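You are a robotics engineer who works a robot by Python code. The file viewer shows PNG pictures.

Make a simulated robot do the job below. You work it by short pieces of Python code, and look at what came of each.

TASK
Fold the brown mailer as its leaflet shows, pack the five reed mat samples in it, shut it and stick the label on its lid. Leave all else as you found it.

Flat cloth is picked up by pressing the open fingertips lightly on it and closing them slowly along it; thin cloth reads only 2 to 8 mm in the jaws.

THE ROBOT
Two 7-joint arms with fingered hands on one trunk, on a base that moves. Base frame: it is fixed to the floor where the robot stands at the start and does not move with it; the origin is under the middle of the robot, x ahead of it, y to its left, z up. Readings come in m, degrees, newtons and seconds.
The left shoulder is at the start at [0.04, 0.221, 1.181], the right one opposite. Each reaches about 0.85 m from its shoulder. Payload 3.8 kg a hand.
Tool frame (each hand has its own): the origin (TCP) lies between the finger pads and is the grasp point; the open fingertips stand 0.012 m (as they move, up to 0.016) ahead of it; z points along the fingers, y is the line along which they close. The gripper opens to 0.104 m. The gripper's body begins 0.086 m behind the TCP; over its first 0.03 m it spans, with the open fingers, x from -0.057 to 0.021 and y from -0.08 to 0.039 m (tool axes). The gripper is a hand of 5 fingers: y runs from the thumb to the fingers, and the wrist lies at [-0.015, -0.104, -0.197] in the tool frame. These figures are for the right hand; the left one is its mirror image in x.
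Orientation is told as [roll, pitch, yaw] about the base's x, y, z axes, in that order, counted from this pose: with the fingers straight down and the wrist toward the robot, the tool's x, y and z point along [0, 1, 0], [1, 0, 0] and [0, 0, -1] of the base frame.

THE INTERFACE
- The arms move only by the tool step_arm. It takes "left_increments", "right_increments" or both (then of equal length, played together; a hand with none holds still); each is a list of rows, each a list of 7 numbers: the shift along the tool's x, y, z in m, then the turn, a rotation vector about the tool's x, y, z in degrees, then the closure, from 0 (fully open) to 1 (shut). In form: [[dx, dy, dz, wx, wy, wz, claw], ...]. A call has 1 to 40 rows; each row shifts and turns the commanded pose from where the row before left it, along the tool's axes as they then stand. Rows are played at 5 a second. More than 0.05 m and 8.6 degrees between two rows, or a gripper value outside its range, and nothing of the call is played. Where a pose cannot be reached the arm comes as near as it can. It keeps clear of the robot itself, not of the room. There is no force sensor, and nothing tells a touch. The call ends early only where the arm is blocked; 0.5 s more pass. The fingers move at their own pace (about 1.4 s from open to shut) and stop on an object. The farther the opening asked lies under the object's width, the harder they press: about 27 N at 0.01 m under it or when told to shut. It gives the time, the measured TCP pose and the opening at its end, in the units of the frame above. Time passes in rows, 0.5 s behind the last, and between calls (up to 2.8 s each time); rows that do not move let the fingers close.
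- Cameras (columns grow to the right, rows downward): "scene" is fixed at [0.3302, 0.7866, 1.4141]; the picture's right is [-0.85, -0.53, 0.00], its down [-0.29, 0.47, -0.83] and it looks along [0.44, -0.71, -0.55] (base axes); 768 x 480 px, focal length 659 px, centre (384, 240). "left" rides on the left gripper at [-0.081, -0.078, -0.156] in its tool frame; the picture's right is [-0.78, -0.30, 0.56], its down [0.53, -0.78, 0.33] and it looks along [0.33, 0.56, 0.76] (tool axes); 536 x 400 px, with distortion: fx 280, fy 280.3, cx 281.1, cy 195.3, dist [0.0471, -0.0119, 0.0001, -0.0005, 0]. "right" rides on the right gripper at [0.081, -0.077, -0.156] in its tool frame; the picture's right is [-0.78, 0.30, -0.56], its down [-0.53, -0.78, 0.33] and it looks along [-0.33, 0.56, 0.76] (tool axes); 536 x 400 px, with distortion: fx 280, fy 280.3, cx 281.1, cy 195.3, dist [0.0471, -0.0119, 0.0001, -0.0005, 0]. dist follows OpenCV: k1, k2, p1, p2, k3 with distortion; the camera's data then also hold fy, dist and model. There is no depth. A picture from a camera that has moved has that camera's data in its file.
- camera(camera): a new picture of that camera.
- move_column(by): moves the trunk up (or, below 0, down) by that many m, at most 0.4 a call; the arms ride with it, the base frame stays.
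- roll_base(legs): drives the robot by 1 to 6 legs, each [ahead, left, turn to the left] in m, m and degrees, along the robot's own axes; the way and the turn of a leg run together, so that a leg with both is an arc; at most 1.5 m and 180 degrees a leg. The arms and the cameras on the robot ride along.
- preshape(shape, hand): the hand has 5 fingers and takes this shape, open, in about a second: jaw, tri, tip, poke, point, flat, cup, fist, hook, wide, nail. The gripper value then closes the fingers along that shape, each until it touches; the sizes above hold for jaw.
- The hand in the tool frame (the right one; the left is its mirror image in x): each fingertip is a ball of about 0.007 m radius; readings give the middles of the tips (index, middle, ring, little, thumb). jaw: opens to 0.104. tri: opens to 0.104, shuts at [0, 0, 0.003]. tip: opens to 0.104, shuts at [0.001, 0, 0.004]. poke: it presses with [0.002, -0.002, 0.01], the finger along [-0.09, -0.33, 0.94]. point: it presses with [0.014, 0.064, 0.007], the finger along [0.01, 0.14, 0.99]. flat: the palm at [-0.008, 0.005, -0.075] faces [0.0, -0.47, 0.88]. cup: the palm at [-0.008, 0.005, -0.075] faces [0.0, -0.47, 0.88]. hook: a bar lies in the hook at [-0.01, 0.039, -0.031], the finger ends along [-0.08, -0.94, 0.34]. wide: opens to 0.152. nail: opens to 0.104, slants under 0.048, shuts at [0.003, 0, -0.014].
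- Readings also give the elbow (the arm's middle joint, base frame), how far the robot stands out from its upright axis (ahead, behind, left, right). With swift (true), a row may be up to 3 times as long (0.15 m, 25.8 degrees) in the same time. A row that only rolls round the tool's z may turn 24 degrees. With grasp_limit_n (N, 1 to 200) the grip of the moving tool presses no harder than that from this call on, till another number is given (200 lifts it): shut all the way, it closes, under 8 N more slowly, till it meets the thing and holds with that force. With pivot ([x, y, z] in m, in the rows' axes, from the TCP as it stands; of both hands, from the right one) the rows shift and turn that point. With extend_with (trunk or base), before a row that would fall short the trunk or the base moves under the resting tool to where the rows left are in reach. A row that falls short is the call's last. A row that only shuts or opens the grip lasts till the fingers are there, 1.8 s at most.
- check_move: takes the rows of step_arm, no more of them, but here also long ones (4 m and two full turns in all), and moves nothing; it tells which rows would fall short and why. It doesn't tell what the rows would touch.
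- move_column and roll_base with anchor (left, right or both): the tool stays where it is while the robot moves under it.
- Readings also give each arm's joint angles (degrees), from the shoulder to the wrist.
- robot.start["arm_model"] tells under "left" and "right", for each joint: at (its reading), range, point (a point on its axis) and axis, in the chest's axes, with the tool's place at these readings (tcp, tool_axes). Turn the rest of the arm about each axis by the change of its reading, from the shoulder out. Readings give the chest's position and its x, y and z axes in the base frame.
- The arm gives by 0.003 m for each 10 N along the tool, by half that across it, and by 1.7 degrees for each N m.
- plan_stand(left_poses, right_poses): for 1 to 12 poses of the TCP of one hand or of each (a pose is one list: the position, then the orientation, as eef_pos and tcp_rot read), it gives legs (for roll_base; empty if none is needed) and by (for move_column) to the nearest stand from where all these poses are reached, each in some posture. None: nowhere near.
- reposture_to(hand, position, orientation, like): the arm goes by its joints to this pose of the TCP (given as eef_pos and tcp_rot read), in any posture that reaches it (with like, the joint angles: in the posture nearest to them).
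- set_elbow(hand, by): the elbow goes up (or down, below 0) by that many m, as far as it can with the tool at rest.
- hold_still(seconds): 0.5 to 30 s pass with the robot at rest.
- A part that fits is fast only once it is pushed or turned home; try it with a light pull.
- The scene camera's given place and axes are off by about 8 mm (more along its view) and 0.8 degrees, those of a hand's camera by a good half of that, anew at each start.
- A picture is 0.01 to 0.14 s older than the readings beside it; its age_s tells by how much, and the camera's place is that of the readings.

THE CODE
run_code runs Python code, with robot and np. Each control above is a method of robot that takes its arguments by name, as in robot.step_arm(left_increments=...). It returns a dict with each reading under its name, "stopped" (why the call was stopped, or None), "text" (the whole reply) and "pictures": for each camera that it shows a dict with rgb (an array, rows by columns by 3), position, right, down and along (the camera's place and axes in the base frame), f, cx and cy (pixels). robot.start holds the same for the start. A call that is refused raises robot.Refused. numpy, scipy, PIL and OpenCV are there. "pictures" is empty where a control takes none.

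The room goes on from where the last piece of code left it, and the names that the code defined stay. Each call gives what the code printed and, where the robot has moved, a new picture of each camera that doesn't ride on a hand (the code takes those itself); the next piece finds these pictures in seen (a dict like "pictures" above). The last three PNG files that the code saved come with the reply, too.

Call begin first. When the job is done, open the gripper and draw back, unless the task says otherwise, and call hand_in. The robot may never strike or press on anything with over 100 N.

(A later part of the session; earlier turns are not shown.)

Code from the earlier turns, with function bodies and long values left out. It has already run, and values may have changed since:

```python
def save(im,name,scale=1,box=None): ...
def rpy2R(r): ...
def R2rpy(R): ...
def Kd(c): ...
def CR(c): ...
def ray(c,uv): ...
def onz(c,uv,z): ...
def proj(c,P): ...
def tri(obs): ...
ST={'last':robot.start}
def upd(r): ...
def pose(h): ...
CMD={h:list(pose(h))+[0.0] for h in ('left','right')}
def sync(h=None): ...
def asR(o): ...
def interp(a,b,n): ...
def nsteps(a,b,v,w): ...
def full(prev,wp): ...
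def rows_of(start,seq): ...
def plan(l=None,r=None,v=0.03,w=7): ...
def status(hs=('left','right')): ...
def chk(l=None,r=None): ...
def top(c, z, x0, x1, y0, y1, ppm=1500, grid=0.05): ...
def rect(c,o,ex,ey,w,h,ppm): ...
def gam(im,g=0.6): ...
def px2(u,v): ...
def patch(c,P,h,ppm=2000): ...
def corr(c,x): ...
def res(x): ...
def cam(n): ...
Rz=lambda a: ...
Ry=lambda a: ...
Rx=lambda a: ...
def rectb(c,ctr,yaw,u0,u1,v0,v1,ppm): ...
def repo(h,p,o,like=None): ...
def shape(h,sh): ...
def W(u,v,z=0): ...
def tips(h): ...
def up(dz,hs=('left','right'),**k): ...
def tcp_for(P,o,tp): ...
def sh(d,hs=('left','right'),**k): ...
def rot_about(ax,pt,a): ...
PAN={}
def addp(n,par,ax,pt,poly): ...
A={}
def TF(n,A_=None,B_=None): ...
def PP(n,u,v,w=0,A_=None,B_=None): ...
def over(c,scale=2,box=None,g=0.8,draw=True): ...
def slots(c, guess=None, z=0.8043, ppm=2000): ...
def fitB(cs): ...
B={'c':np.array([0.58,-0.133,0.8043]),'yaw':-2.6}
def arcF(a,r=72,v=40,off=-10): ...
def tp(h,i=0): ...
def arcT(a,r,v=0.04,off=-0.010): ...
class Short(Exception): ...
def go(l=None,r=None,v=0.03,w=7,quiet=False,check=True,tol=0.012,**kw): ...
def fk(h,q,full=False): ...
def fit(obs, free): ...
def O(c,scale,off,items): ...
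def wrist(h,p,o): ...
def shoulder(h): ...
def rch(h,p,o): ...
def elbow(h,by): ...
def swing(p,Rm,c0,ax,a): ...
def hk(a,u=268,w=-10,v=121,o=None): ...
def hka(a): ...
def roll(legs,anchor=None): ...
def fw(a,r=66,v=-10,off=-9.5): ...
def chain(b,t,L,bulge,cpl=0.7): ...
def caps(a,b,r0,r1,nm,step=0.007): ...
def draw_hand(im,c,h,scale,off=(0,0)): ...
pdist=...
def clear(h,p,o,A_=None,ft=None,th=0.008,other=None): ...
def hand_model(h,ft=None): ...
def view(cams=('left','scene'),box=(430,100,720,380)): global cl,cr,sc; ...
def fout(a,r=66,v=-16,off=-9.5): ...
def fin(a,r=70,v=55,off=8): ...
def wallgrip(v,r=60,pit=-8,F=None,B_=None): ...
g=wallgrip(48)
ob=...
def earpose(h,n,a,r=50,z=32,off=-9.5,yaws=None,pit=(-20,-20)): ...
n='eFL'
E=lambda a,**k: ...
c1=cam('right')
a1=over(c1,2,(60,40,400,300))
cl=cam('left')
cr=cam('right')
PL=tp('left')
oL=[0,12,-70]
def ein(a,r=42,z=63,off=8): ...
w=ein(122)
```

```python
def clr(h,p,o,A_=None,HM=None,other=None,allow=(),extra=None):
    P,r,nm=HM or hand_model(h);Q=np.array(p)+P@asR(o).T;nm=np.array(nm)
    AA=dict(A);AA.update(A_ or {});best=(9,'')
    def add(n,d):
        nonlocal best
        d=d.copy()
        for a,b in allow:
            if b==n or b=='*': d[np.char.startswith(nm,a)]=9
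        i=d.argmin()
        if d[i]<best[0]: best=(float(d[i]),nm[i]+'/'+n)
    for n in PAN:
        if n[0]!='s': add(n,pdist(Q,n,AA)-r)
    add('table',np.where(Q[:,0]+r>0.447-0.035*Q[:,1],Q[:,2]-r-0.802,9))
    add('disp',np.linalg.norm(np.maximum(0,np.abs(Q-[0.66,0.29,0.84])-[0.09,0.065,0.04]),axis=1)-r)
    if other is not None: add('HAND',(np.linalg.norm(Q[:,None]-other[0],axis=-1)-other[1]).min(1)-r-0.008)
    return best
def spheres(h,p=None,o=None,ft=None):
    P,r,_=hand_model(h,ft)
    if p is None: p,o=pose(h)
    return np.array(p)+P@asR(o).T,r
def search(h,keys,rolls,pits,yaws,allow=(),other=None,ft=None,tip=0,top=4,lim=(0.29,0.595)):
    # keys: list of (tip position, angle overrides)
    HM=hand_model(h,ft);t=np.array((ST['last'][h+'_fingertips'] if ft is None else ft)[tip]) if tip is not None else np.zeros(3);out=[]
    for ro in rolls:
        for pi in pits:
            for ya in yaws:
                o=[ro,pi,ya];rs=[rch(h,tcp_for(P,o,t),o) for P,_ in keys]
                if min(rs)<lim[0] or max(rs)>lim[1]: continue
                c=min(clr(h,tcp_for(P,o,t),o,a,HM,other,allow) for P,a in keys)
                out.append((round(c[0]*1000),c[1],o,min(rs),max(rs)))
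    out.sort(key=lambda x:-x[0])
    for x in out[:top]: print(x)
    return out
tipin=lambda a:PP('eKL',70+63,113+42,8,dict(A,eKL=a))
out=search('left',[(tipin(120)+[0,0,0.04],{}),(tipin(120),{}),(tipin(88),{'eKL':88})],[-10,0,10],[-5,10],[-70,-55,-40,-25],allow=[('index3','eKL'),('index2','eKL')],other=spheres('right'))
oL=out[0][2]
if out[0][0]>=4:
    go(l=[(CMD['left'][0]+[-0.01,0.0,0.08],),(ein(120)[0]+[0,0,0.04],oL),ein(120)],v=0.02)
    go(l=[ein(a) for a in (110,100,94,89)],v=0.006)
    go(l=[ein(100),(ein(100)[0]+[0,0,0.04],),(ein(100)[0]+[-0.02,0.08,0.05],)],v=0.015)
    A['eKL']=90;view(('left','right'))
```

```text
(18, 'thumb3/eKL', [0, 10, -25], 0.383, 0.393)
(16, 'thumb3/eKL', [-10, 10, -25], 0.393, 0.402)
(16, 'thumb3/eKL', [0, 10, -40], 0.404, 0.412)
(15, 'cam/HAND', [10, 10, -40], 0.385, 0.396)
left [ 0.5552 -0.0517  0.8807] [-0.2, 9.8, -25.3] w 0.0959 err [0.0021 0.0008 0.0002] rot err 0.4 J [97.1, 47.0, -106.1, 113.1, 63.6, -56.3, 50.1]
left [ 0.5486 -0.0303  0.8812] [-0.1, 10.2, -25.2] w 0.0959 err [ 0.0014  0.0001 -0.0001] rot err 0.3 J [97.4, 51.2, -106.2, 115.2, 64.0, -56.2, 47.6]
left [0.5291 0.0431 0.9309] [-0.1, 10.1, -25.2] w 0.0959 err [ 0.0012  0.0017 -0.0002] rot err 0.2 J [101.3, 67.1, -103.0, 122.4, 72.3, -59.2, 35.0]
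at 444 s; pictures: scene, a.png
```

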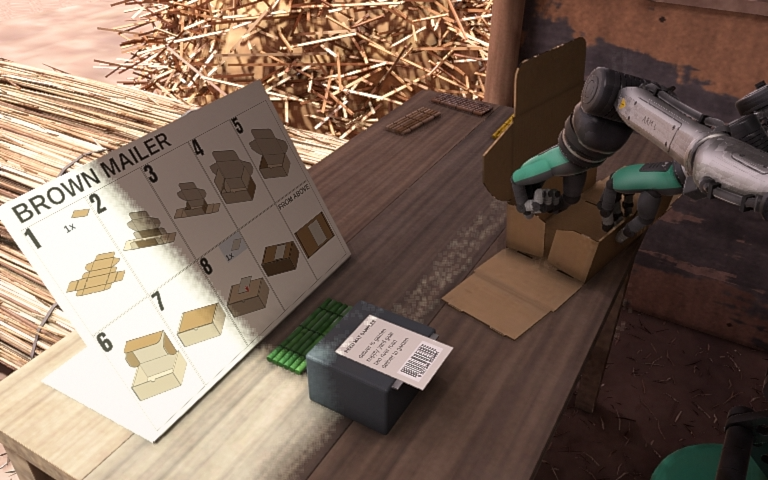

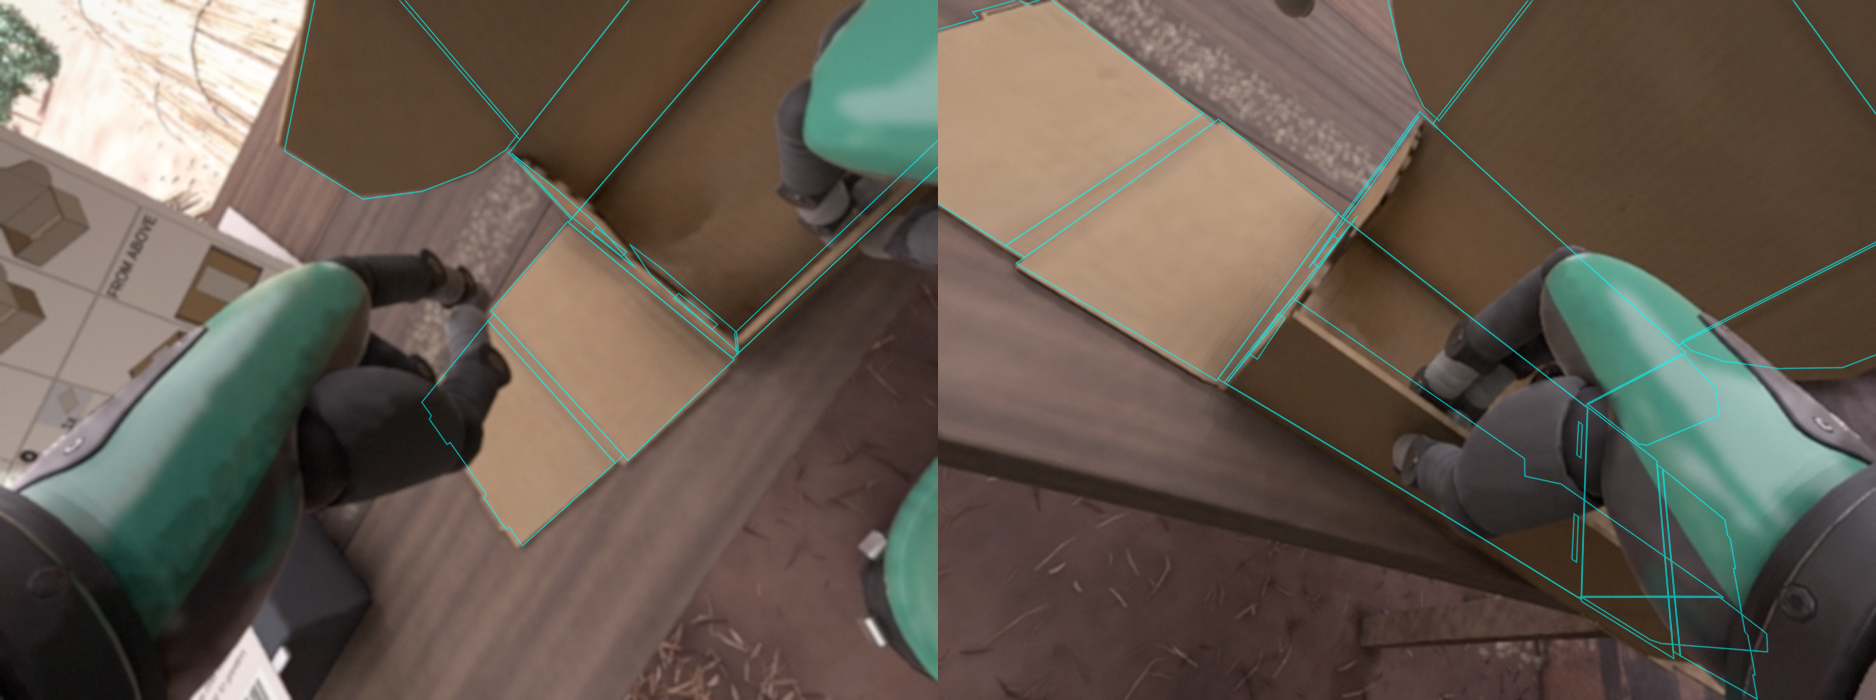

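```python
go(r=[(CMD['right'][0]+[0.003,0,0.004],)],v=0.004,quiet=True)
go(r=[(None,None,0.6)],quiet=True)
go(r=[(CMD['right'][0]+[0,0,0.06],),([0.47,-0.36,0.94],[0,-10,35])],v=0.025)
shape('right','point');shape('left','jaw')
A['F']=86
g=wallgrip(-48)
go(l=[(g[0]+[-0.01,0.06,0.07],[0,-8,-15],0.6),(g[0]+[0,0,0.05],g[1])],v=0.025)
cl=cam('left');cr=cam('right');fitB([cl,cr])
save(np.hstack([over(cl,1.6),over(cr,1.6)]),'a.png')
```

```text
Traceback (most recent call last):
  File "code76", line 4, in <module>
    go(r=[(CMD['right'][0]+[0,0,0.06],),([0.47,-0.36,0.94],[0,-10,35])],v=0.025)
    ~~^^^^^^^^^^^^^^^^^^^^^^^^^^^^^^^^^^^^^^^^^^^^^^^^^^^^^^^^^^^^^^^^^^^^^^^^^^
  File "code22", line 9, in go
    if 'every row is in reach' not in t: raise Short(t[:900])
                                         ^^^^^^^^^^^^^^^^^^^^
Short: right hand would fall short: row 9, 10, 11, 12, 13, 14 (row 9: joint 4 at its end (1 is at the shoulder); short by 0.009 m and 1.0 degrees; another posture of the arm reaches the last pose; with extend_with the robot looks for a place from which the rows are in reach)
right fingertips at the last pose, as now bent (base frame): [[0.49, -0.339, 0.941], [0.501, -0.353, 0.941], [0.509, -0.366, 0.945], [0.518, -0.379, 0.957], [0.448, -0.376, 0.932]]
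at 447 s; pictures: scene
```

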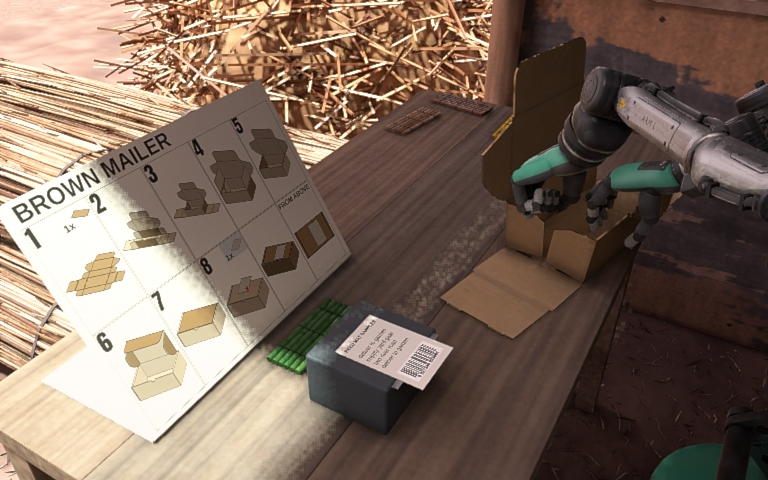

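```python
go(r=[(CMD['right'][0]+[0,0,0.06],)],v=0.025,quiet=True)
roll([[-0.05,-0.02,0]])
go(r=[([0.47,-0.22,0.925],[0,-5,20]),([0.47,-0.38,0.93],[0,-10,50])],v=0.03)
shape('right','point');shape('left','jaw')
A['F']=86
g=wallgrip(-48)
go(l=[(g[0]+[-0.0,0.10,0.07],[0,-8,-15],0.6),(g[0]+[0,0,0.05],g[1])],v=0.025)
cl=cam('left');cr=cam('right');fitB([cl,cr])
save(np.hstack([over(cl,1.6),over(cr,1.6)]),'a.png')
```

```text
roll None [0.0368, -0.1651, 0.0]
left [0.4815 0.0228 0.9303] [-0.1, 10.4, -25.3] w 0.0959 err [0. 0. 0.] rot err 0.0 J [101.3, 67.0, -103.0, 122.4, 72.3, -59.4, 35.1]
right [ 0.4309 -0.1267  0.9241] [-0.2, -8.0, -7.8] w 0.0405 err [0. 0. 0.] rot err 0.0 J [53.5, 14.8, -73.4, 122.0, 5.6, -114.0, 81.2]
right [ 0.4704 -0.3793  0.9293] [-0.2, -10.1, 49.7] w 0.0405 err [ 0.0004  0.0007 -0.0007] rot err 0.4 J [45.8, 85.1, -52.7, 124.6, 92.6, -35.8, -18.1]
left [ 0.461  -0.2027  0.9151] [0.2, -8.0, -10.4] w 0.0414 err [-0.0019 -0.0009  0.001 ] rot err 0.3 J [90.0, 26.2, -100.8, 122.4, 32.7, -82.0, 93.8]
few slots []
at 458 s; pictures: scene, a.png
```

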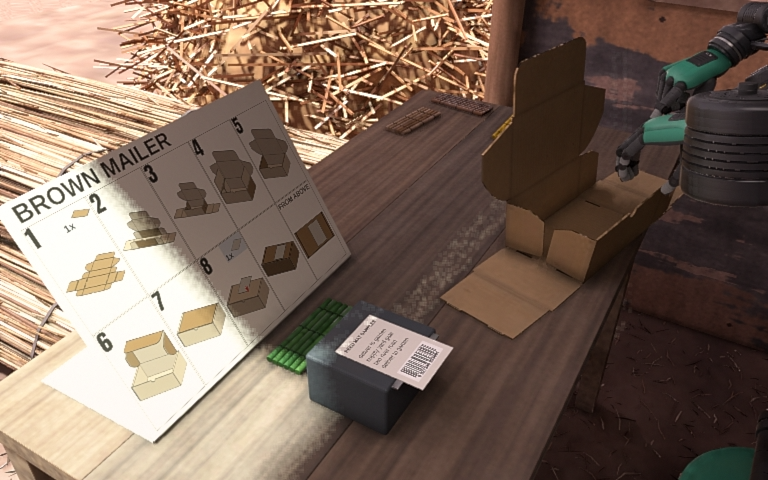

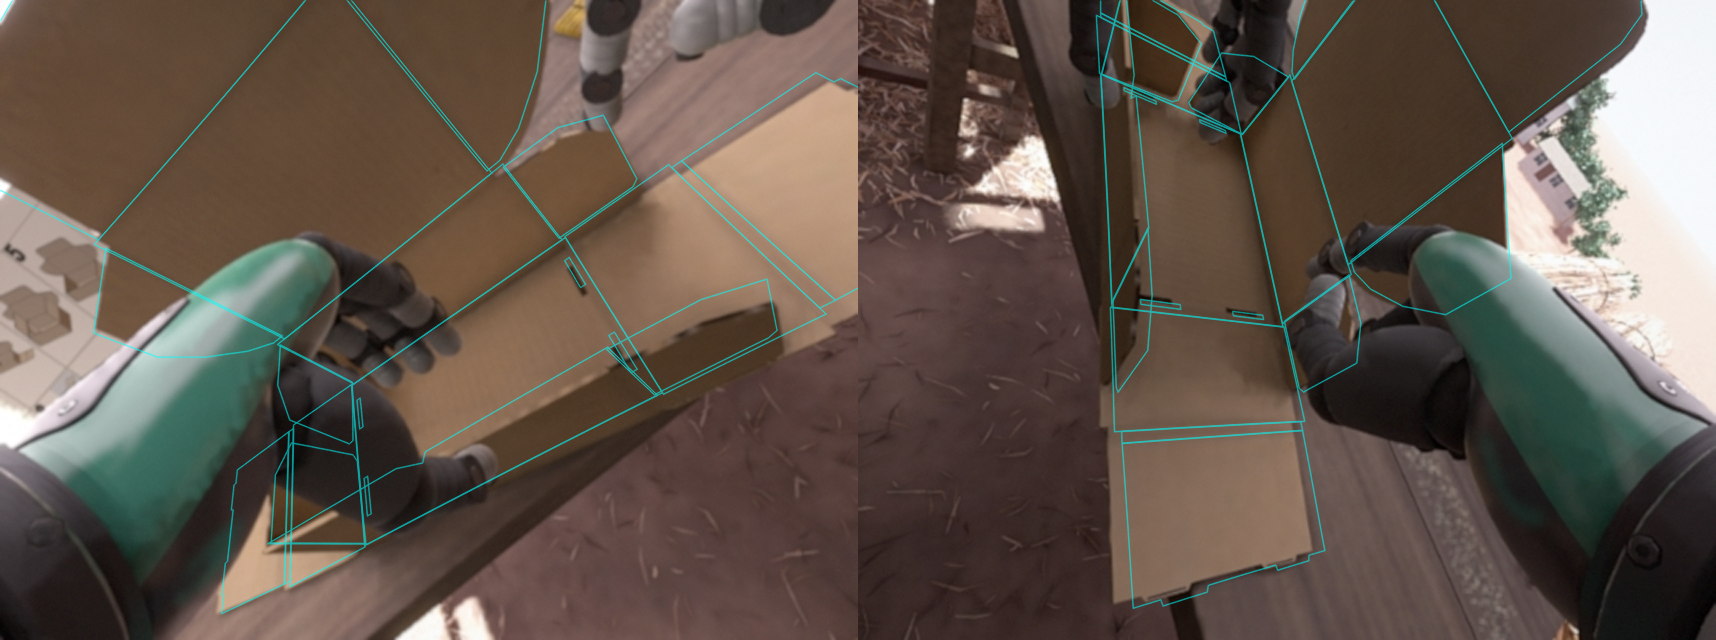

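```python
ob=O(cl,1.6,(0,0),[('base',36.5,-110,577,279),('IR',64,-289,832,81),('SR',-71,-200,832,325),('eFR',-136,-178.5,770,304),('IL',-64,289,219,612)])
ob+=O(cr,1.6,(0,0),[('base',36.5,-110,1244-858,312),('IR',-64,-289,1114-858,603),('IR',64,-289,1312-858,549),('SR',-71,-200,1101-858,428),('base',-36.5,-110,1157-858,299)])
fit(ob,['x','y','yaw','F'])
g=wallgrip(-48)
go(l=[(g[0]+[0,0,0.03],g[1]),g],v=0.015,quiet=True)
go(l=[(None,None,0.85),(None,None,1.0)],grasp_limit_n=22)
B['c'][0]+=0.016;g=wallgrip(-48,F=88)
go(l=[(g[0]+[0,0,0.0005],g[1])],v=0.006,quiet=True)
go(l=[(g[0]+[0,0,-0.005],g[1])],v=0.003)
A['F']=87
view(('left','right'))
```

```text
{'x': 54.28, 'y': -16.48, 'yaw': -11.33, 'F': 83.51} res [1.2 4.7 3.4 2.3 0.6 1.3 1.  1.7 1.8 2.6]
left [ 0.4563 -0.1967  0.8652] [0.1, -7.9, -11.2] w 0.0027 err [-0.0007 -0.0001  0.0014] rot err 0.2 J [85.8, 26.6, -105.9, 120.9, 25.2, -78.7, 96.2]
left [ 0.478  -0.1981  0.8638] [0.1, -8.4, -11.3] w 0.0013 err [ 0.0005 -0.0006  0.0046] rot err 0.4 J [85.6, 26.5, -105.0, 117.2, 25.7, -75.9, 94.1]
at 464 s; pictures: scene, a.png
```

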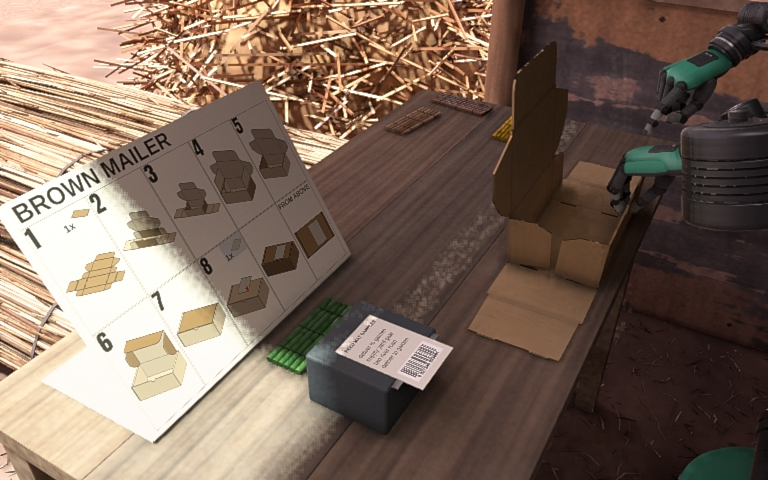

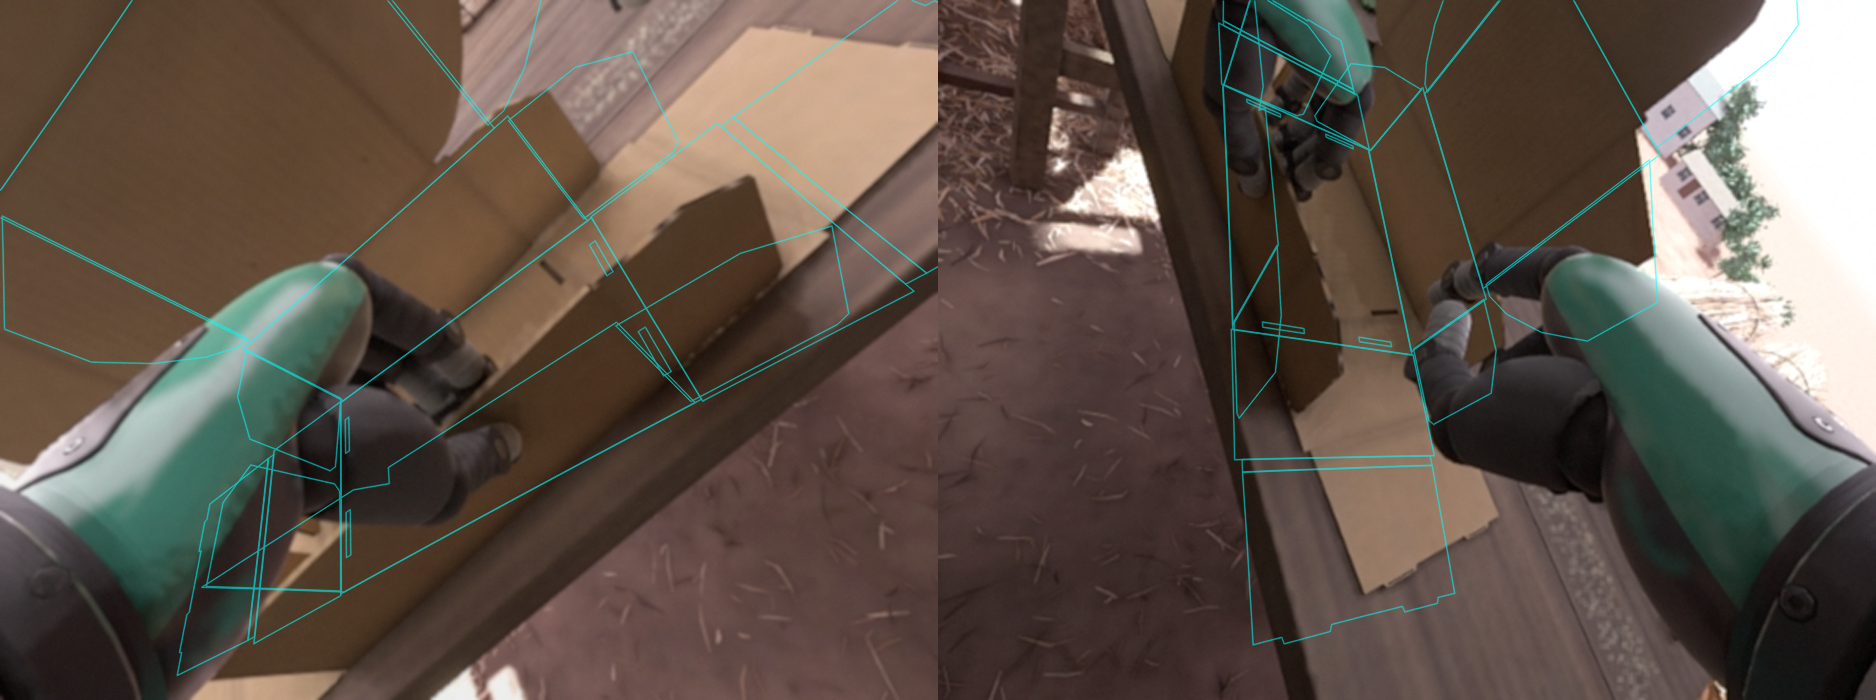

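```python
ob=O(cl,1.75,(0,0),[('base',36.5,-110,552,272),('IR',64,-289,750,27),('SR',-71,-200,832,228),('eFR',-136,-178.5,752,177),('eKR',135.5,-178.5,549,90),('lid',155,-105,437,162)])
ob+=O(cr,1.75,(0,0),[('base',36.5,-110,1384-938,313),('IR',-64,-289,1366-938,594),('IR',64,-289,1498-938,519),('SR',-71,-200,1304-938,453),('lid',288.5,-105,1643-938,133)])
B['yaw']=3
fit(ob,['x','y','yaw','F','K'])
print(np.linalg.inv(TF('F'))@np.r_[pose('left')[0],1],ST['last']['left_fingertips'])
def earpose(h,n,a,r=54,z=36,off=-9.5,yaws=None,pit=(-20,-20)):
    sg=1 if h=='left' else -1
    yaws=yaws or ((-82,-58) if n[1]=='K' else (-50,-88))
    t=np.clip(a/125,0,1);o=[0,pit[0]+(pit[1]-pit[0])*t,sg*(yaws[0]+(yaws[1]-yaws[0])*t)+B['yaw']*0.7]
    u=(70+z)*(1 if n[1]=='K' else -1)
    return (tcp_for(PP(n,u,sg*(113+r),off,dict(A,**{n:a})),o,tp(h)),o)
for n in ('eKR','eFR'):
    for a in (-10,45,90,118):
        w=earpose('right',n,a);print(n,a,rch('right',*w),clear('right',*w,{n:max(a,0),'eKR':max(a,0) if n=='eKR' else 92},other=pose('left')))
save(np.hstack([over(cl,1.4),over(cr,1.4)]),'a.png')
```

```text
{'x': 54.91, 'y': -14.72, 'yaw': 3.41, 'F': 88.12, 'K': 83.91} res [ 1.2  0.6  3.5  3.8  2.2  1.6  0.2  2.3  1.6  1.1 10.5]
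[-0.1296 -0.0466 -0.0021  1.    ] [[-0.0062, 0.01, 0.0029], [0.0123, 0.0059, 0.0036], [0.0271, 0.0044, -0.0007], [0.0422, 0.0059, -0.0133], [-0.0014, -0.0019, 0.0015]]
eKR -10 0.636 index2/eKR:3 index3/eKR:5
eKR 45 0.557 index3/eKR:0 index2/eKR:1
eKR 90 0.495 index3/eKR:0 index2/eKR:6
eKR 118 0.472 index3/eKR:0 index2/eKR:7
eFR -10 0.372 
eFR 45 0.453 index3/eFR:0 index2/eFR:5
eFR 90 0.509 index3/eFR:0 index2/eFR:6
eFR 118 0.531 index3/eFR:0 index2/eFR:6
at 464 s; pictures: a.png
```

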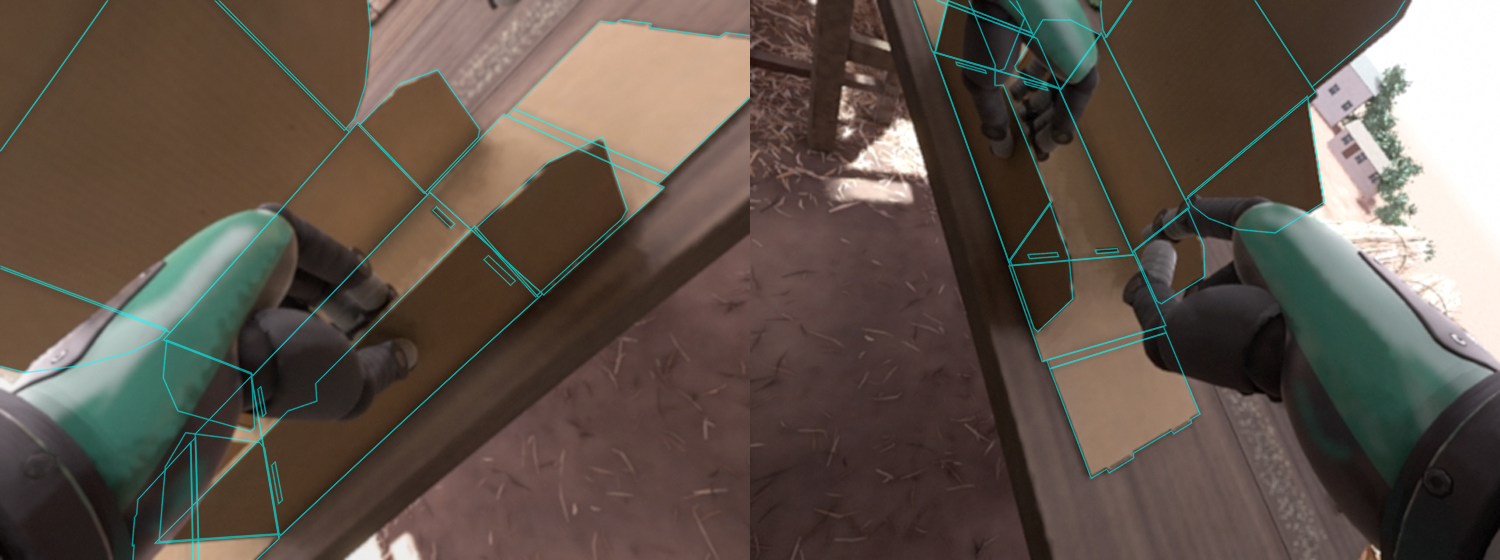

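```python
roll([[0.065,0,0]],'left')
go(l=[(CMD['left'][0]+[0,0,-0.004],)],v=0.003)
n='eKR';E=lambda a,**k:earpose('right',n,a,r=k.pop('r',52),z=32,**k)
print(rch('right',*E(-10)))
go(r=[(E(-6,r=100)[0]+[0,0,0.03],E(0)[1]),E(-6,r=92),E(-10)],v=0.02)
go(r=[E(a) for a in range(0,55,9)],v=0.008)
A[n]=54;view(('left','right'))
```

```text
roll None [0.0987, -0.1645, -0.1]
left [ 0.4768 -0.1978  0.8627] [0.1, -8.4, -11.3] w 0.0025 err [0. 0. 0.] rot err 0.0 J [83.5, 25.7, -107.3, 126.9, 21.7, -85.1, 100.3]
right [ 0.5351 -0.3795  0.9291] [-0.2, -10.0, 49.7] w 0.0959 err [0. 0. 0.] rot err 0.0 J [45.8, 85.0, -52.8, 124.5, 92.5, -35.9, -18.1]
left [ 0.4767 -0.198   0.8626] [0.0, -8.6, -11.1] w 0.0029 err [-0.0001 -0.0002  0.0039] rot err 0.3 J [83.4, 25.7, -107.4, 126.8, 21.3, -85.1, 100.4]
0.579
right [ 0.6565 -0.3642  0.812 ] [0.1, -19.9, 84.1] w 0.0959 err [-0.0013 -0.0001 -0.0007] rot err 0.3 J [54.8, 38.7, -52.2, 54.3, 118.0, -72.8, -91.5]
right [ 0.5906 -0.3565  0.8197] [-0.3, -19.8, 73.8] w 0.0 err [-0.0012 -0.      0.0012] rot err 0.5 J [39.5, 57.2, -50.0, 87.7, 119.4, -51.2, -77.3]
at 473 s; pictures: scene, a.png
```

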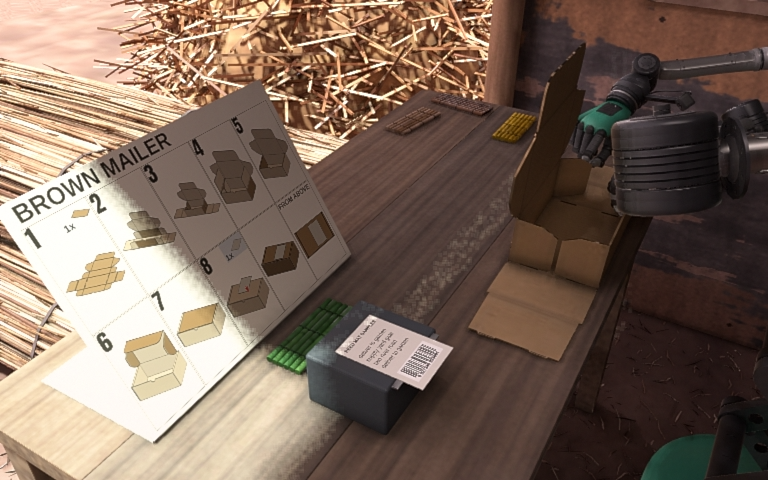

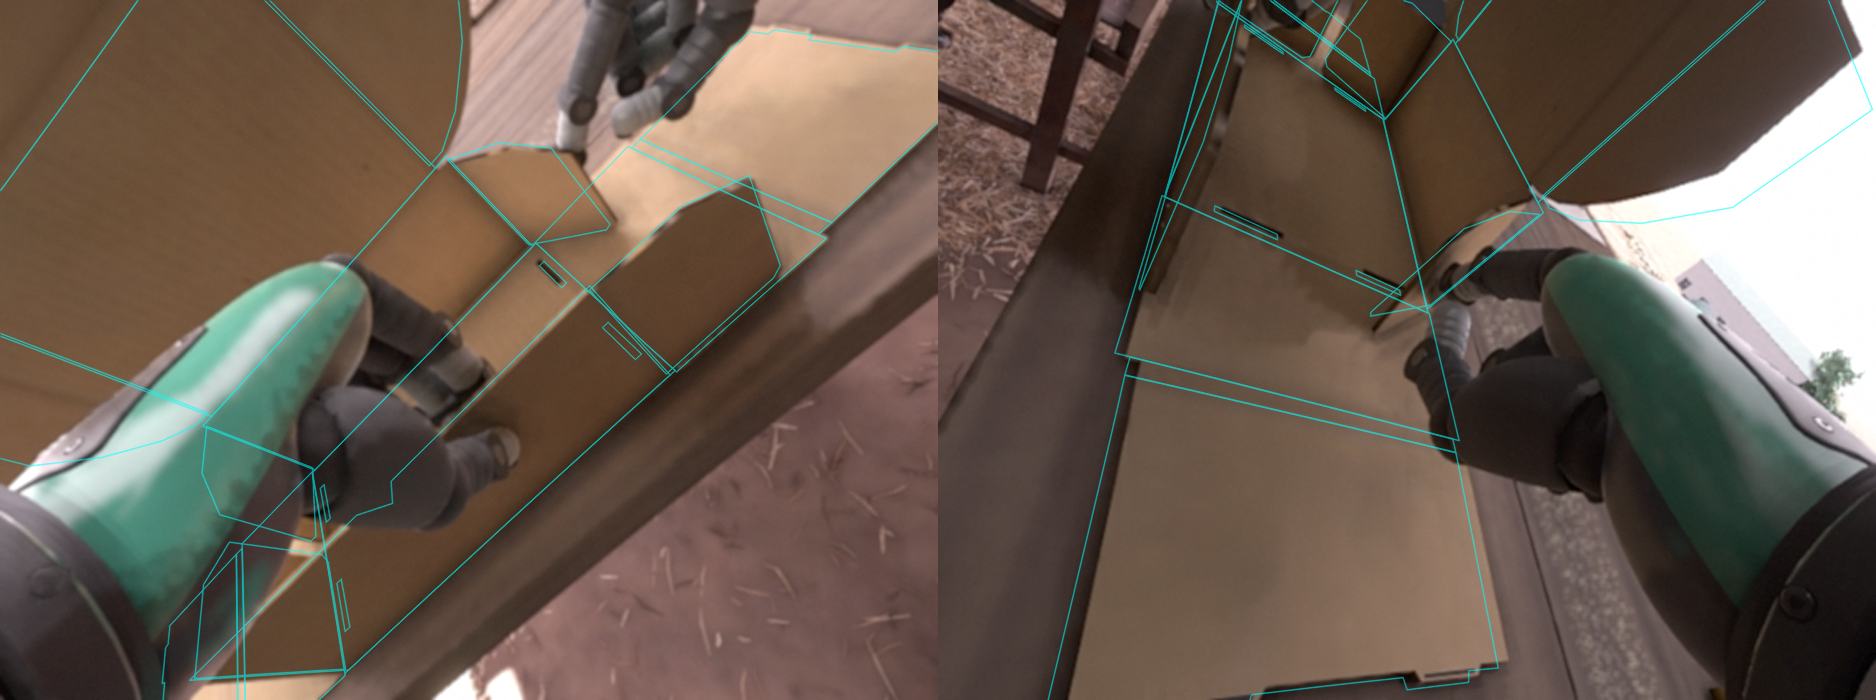

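```python
go(r=[E(a) for a in range(63,118,9)],v=0.008)
upd(robot.hold_still(seconds=10))
go(r=[E(a) for a in range(110,60,-10)]+[E(65,off=-30)],v=0.012)
A[n]=92;c1=cam('left');a1=over(c1,2,(180,20,500,260))
n='eFR';E=lambda a,**k:earpose('right',n,a,**k)
go(r=[(CMD['right'][0]+[-0.01,-0.05,0.01],),(E(-18,r=100)[0]+[0.0,0.0,0.02],E(0)[1]),E(-18,r=85),E(-14)],v=0.02)
go(r=[E(a) for a in range(0,46,9)],v=0.008)
A[n]=47;cl=cam('left');save(np.hstack([a1,over(cl,2,(180,20,500,260))]),'a.png')
```

```text
right [ 0.5596 -0.3029  0.8198] [-0.1, -20.2, 62.0] w 0.0 err [-0.0023 -0.0009 -0.0002] rot err 0.2 J [36.0, 62.7, -55.8, 106.0, 103.7, -28.6, -52.4]
right [ 0.5921 -0.3661  0.8192] [-0.2, -20.4, 72.0] w 0.0 err [-0.0007  0.0014  0.0002] rot err 0.4 J [38.2, 58.4, -49.0, 87.7, 120.9, -50.2, -77.9]
right [ 0.439  -0.3717  0.8177] [-0.3, -19.9, 52.6] w 0.0 err [-0.0017 -0.0011 -0.0011] rot err 0.3 J [77.4, 92.6, -117.1, 128.1, 163.9, -6.0, -109.5]
right [ 0.5064 -0.3682  0.821 ] [-0.4, -20.0, 66.1] w 0.0958 err [-0.0013 -0.0017  0.0004] rot err 0.4 J [79.9, 79.0, -110.4, 110.4, 152.8, -24.1, -96.3]
at 495 s; pictures: scene, a.png
```

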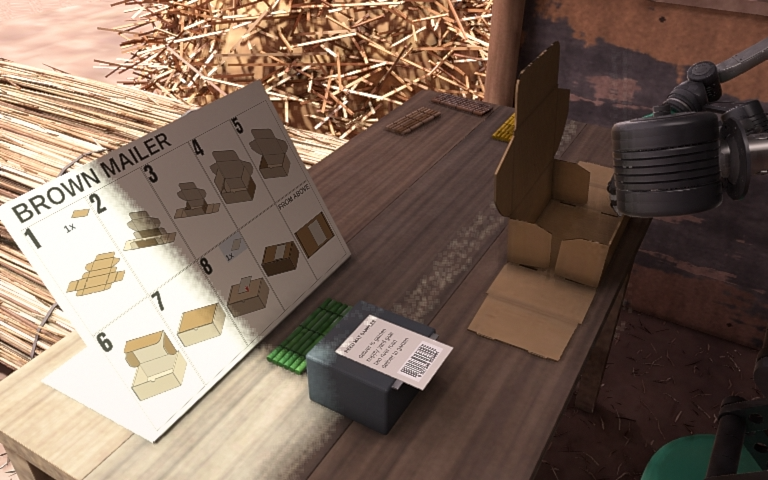

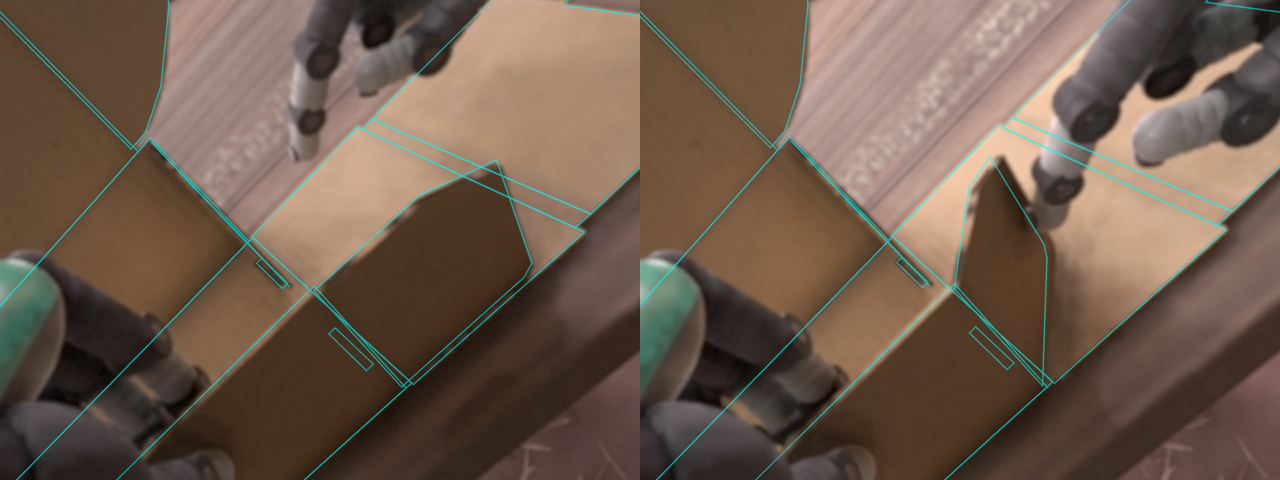

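```python
go(r=[E(a) for a in range(56,120,9)],v=0.008)
upd(robot.hold_still(seconds=10))
go(r=[E(a) for a in range(110,60,-10)]+[E(65,off=-30)],v=0.012)
A[n]=91
go(r=[(CMD['right'][0]+[0,-0.03,0.05],[0,-10,70])],quiet=True)
view(('left','right'))
```

```text
right [ 0.5462 -0.3038  0.8193] [0.2, -20.0, 88.5] w 0.0 err [-0.0009 -0.0011 -0.0013] rot err 0.2 J [74.2, 59.0, -97.0, 91.6, 144.5, -46.0, -94.0]
right [ 0.519  -0.3725  0.8212] [-0.3, -20.1, 72.6] w 0.096 err [-0.0002 -0.0005  0.0007] rot err 0.5 J [68.2, 76.2, -94.7, 104.1, 147.1, -34.5, -94.1]
at 512 s; pictures: scene, a.png
```

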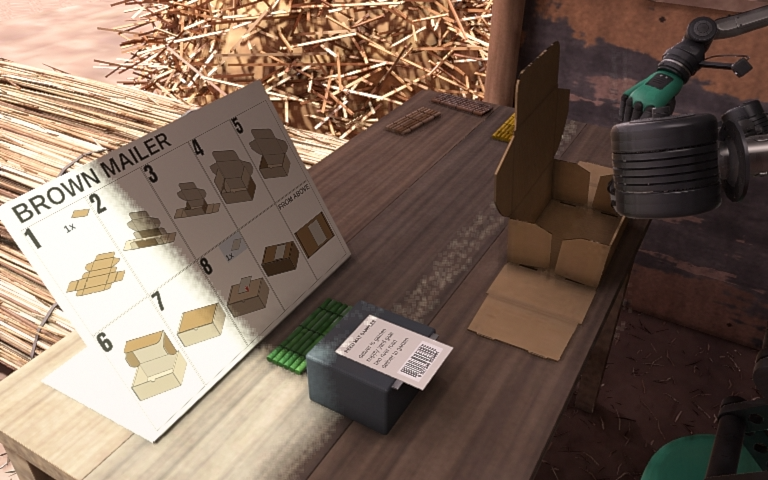

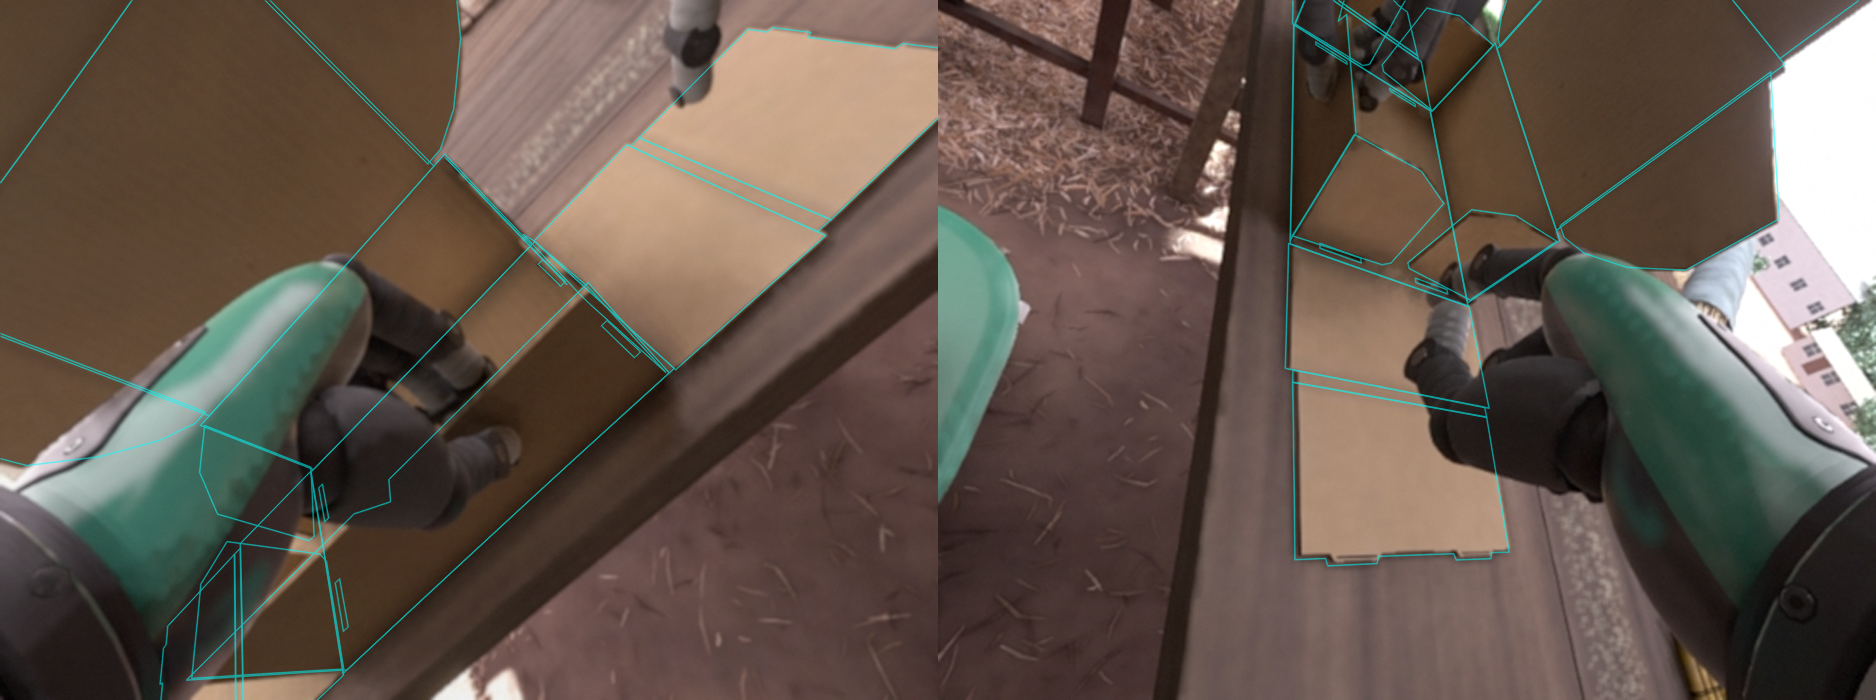

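```python
go(r=[([0.48,-0.45,0.89],[0,-20,45])],quiet=True)
roll([[-0.07,0,0]],'left')
shape('right','flat');IR=tp('right',0);print(ST['last']['right_fingertips'])
oR=[0,-24,33]
Bflat=dict(B,c=B['c'].copy())
def tilted(a):
    Q=Rz(Bflat['yaw']);piv=Bflat['c']+Q@[0.07,0,0]
    return dict(Bflat,pitch=a,c=piv+Q@Ry(a)@[-0.07,0,0])
P0=W(-0.115,-0.178,0.008)
print(rch('right',tcp_for(P0,oR,IR),oR),clear('right',tcp_for(P0,oR,IR),oR))
go(r=[(tcp_for(P0+[-0.01,-0.02,0.05],oR,IR),oR),(tcp_for(P0,oR,IR),)],v=0.02)
pl0,Rl0=CMD['left'][0].copy(),CMD['left'][1].copy()
piv=W(0.07,0,0);axv=Rz(B['yaw'])@[0,1.,0]
go(l=[swing(pl0,Rl0,piv,axv,a) for a in (3,6,9,12,15)],v=0.008)
B.update(tilted(15));view(('left','scene'))
```

```text
roll None [0.0311, -0.165, 0.2]
left [ 0.4789 -0.1993  0.8635] [0.0, -8.5, -11.2] w 0.0034 err [0. 0. 0.] rot err 0.0 J [85.2, 26.2, -105.2, 115.8, 25.3, -74.7, 93.9]
right [ 0.4087 -0.4512  0.8907] [0.1, -20.2, 45.2] w 0.096 err [0. 0. 0.] rot err 0.0 J [80.7, 104.2, -104.7, 126.1, 137.7, -19.0, -72.9]
[[0.0128, 0.0935, -0.0233], [-0.0107, 0.0986, -0.0109], [-0.0324, 0.0918, -0.0193], [-0.0563, 0.0668, -0.0282], [0.0418, 0.0552, -0.0469]]
0.361 middle3/table:-6 little3/table:-3 ring3/table:-1
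right [ 0.3883 -0.3835  0.7524] [-0.2, -23.9, 33.2] w 0.0002 err [ 0.0001  0.0003 -0.0006] rot err 0.2 J [78.3, 78.8, -134.3, 119.9, 107.8, 29.5, -44.4]
left [ 0.4983 -0.198   0.8962] [-3.6, 6.0, -11.2] w 0.0022 err [-0.0008  0.0001 -0.0023] rot err 0.2 J [88.6, 26.6, -96.6, 106.6, 51.5, -70.4, 78.2]
at 521 s; pictures: scene, a.png
```

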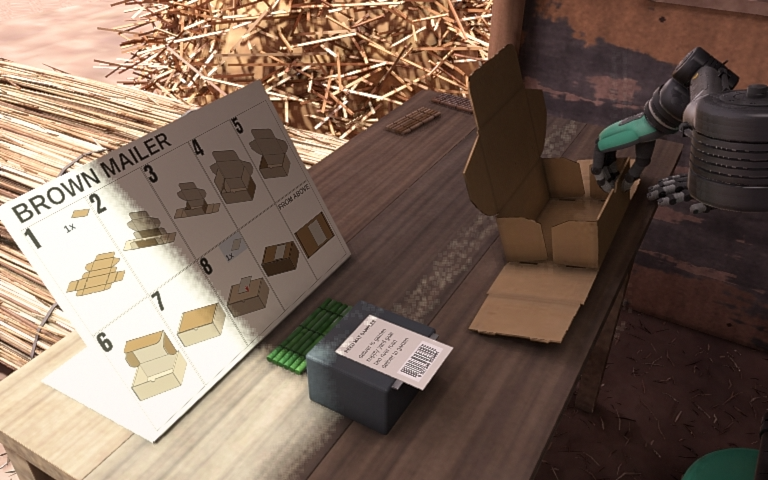

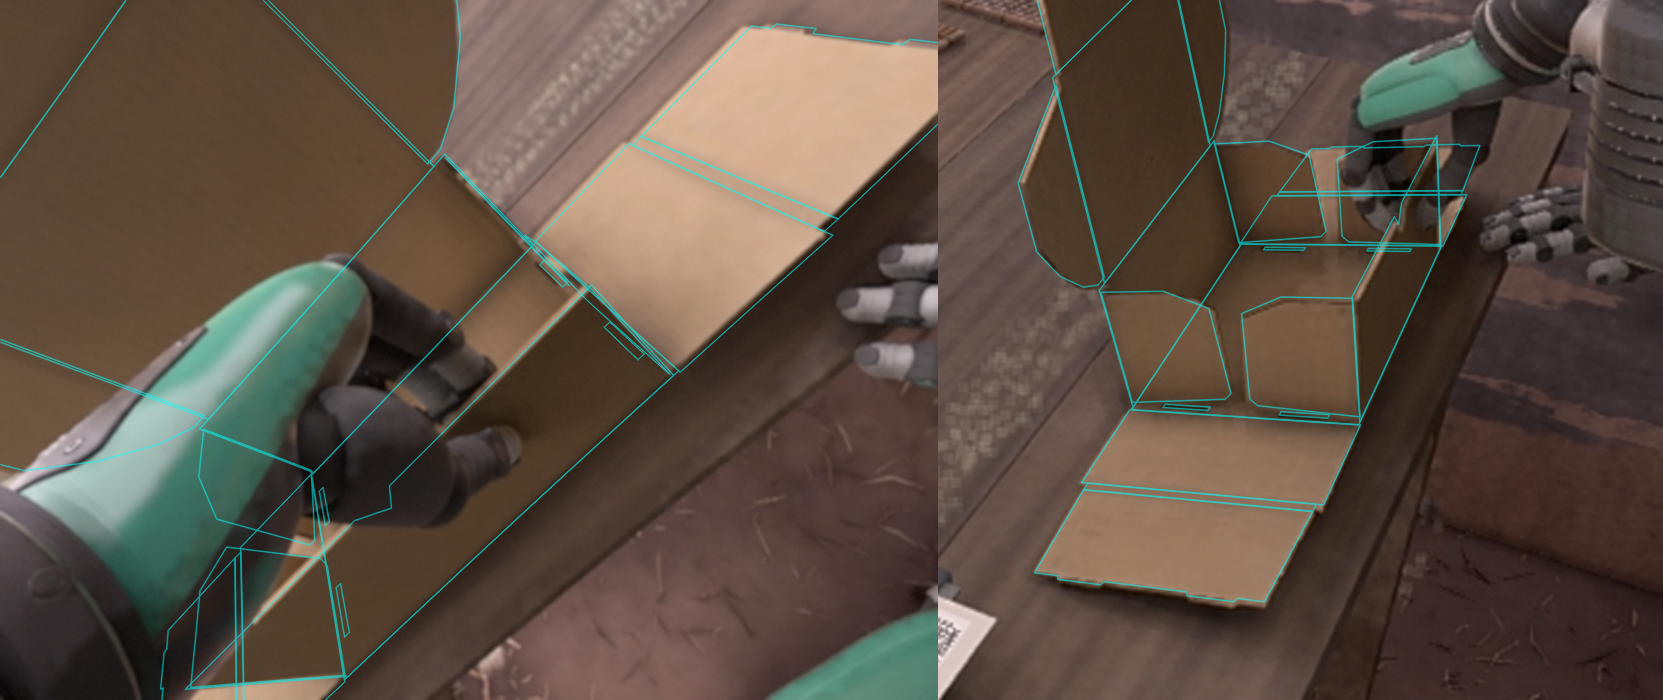

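```python
B.update(Bflat);B['c']=Bflat['c'].copy()
def wing(h,a,r=62,u=-52,off=-10):
    sg=1 if h=='left' else -1;n='SL' if h=='left' else 'SR'
    o=[0,-24+max(0,a-30)*0.15,-33*sg+B['yaw']]
    return (tcp_for(PP(n,u,sg*(117+r),off,dict(A,**{n:a})),o,tp(h)),o)
for a in (22,45,70,90): print(a,rch('right',*wing('right',a)),clear('right',*wing('right',a),{'SR':a},other=(pl0,Rl0)))
go(r=[(tcp_for(W(-0.10,-0.178,0.015),oR,IR),),wing('right',22)],v=0.008)
go(l=[swing(pl0,Rl0,piv,axv,a) for a in (12,9,6,3,0)]+[(pl0+[0,0,-0.005],Rl0)],r=[wing('right',a) for a in (22,22,22,23,24,26)],v=0.006)
go(r=[wing('right',a) for a in range(32,57,6)],v=0.008)
A['SR']=55;view(('left','scene'))
```

```text
22 0.401 index2/SR:-5 index3/SR:-5 index2/TR:0 index3/TR:1 index2/IR:5 middle2/IR:5 middle2/TR:5
45 0.375 index2/SR:0 index3/SR:0 index2/TR:3 index3/TR:3 index2/IR:6
70 0.349 index3/SR:1 index2/SR:5 index2/TR:7 index3/TR:7
90 0.334 index3/SR:1 index3/eFR:5
right [ 0.452  -0.3855  0.7559] [0.0, -23.8, 36.2] w 0.0002 err [ 0.0002 -0.0005 -0.001 ] rot err 0.3 J [75.9, 75.4, -122.2, 112.4, 104.2, 18.9, -36.6]
left [ 0.4791 -0.2007  0.8608] [0.0, -8.7, -11.3] w 0.0022 err [ 0.0002 -0.0014  0.0023] rot err 0.2 J [85.0, 26.3, -104.4, 116.2, 25.0, -75.2, 93.4]
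right [ 0.4523 -0.3846  0.7608] [-0.1, -23.6, 36.2] w 0.0961 err [ 0.0005 -0.0007 -0.0004] rot err 0.5 J [76.5, 76.1, -122.1, 113.3, 106.0, 18.1, -38.3]
right [ 0.4483 -0.3677  0.7956] [0.0, -19.9, 36.3] w 0.0002 err [-0.0003  0.0001 -0.0003] rot err 0.2 J [91.1, 77.9, -130.7, 121.3, 141.5, 14.7, -70.3]
at 529 s; pictures: scene, a.png
```

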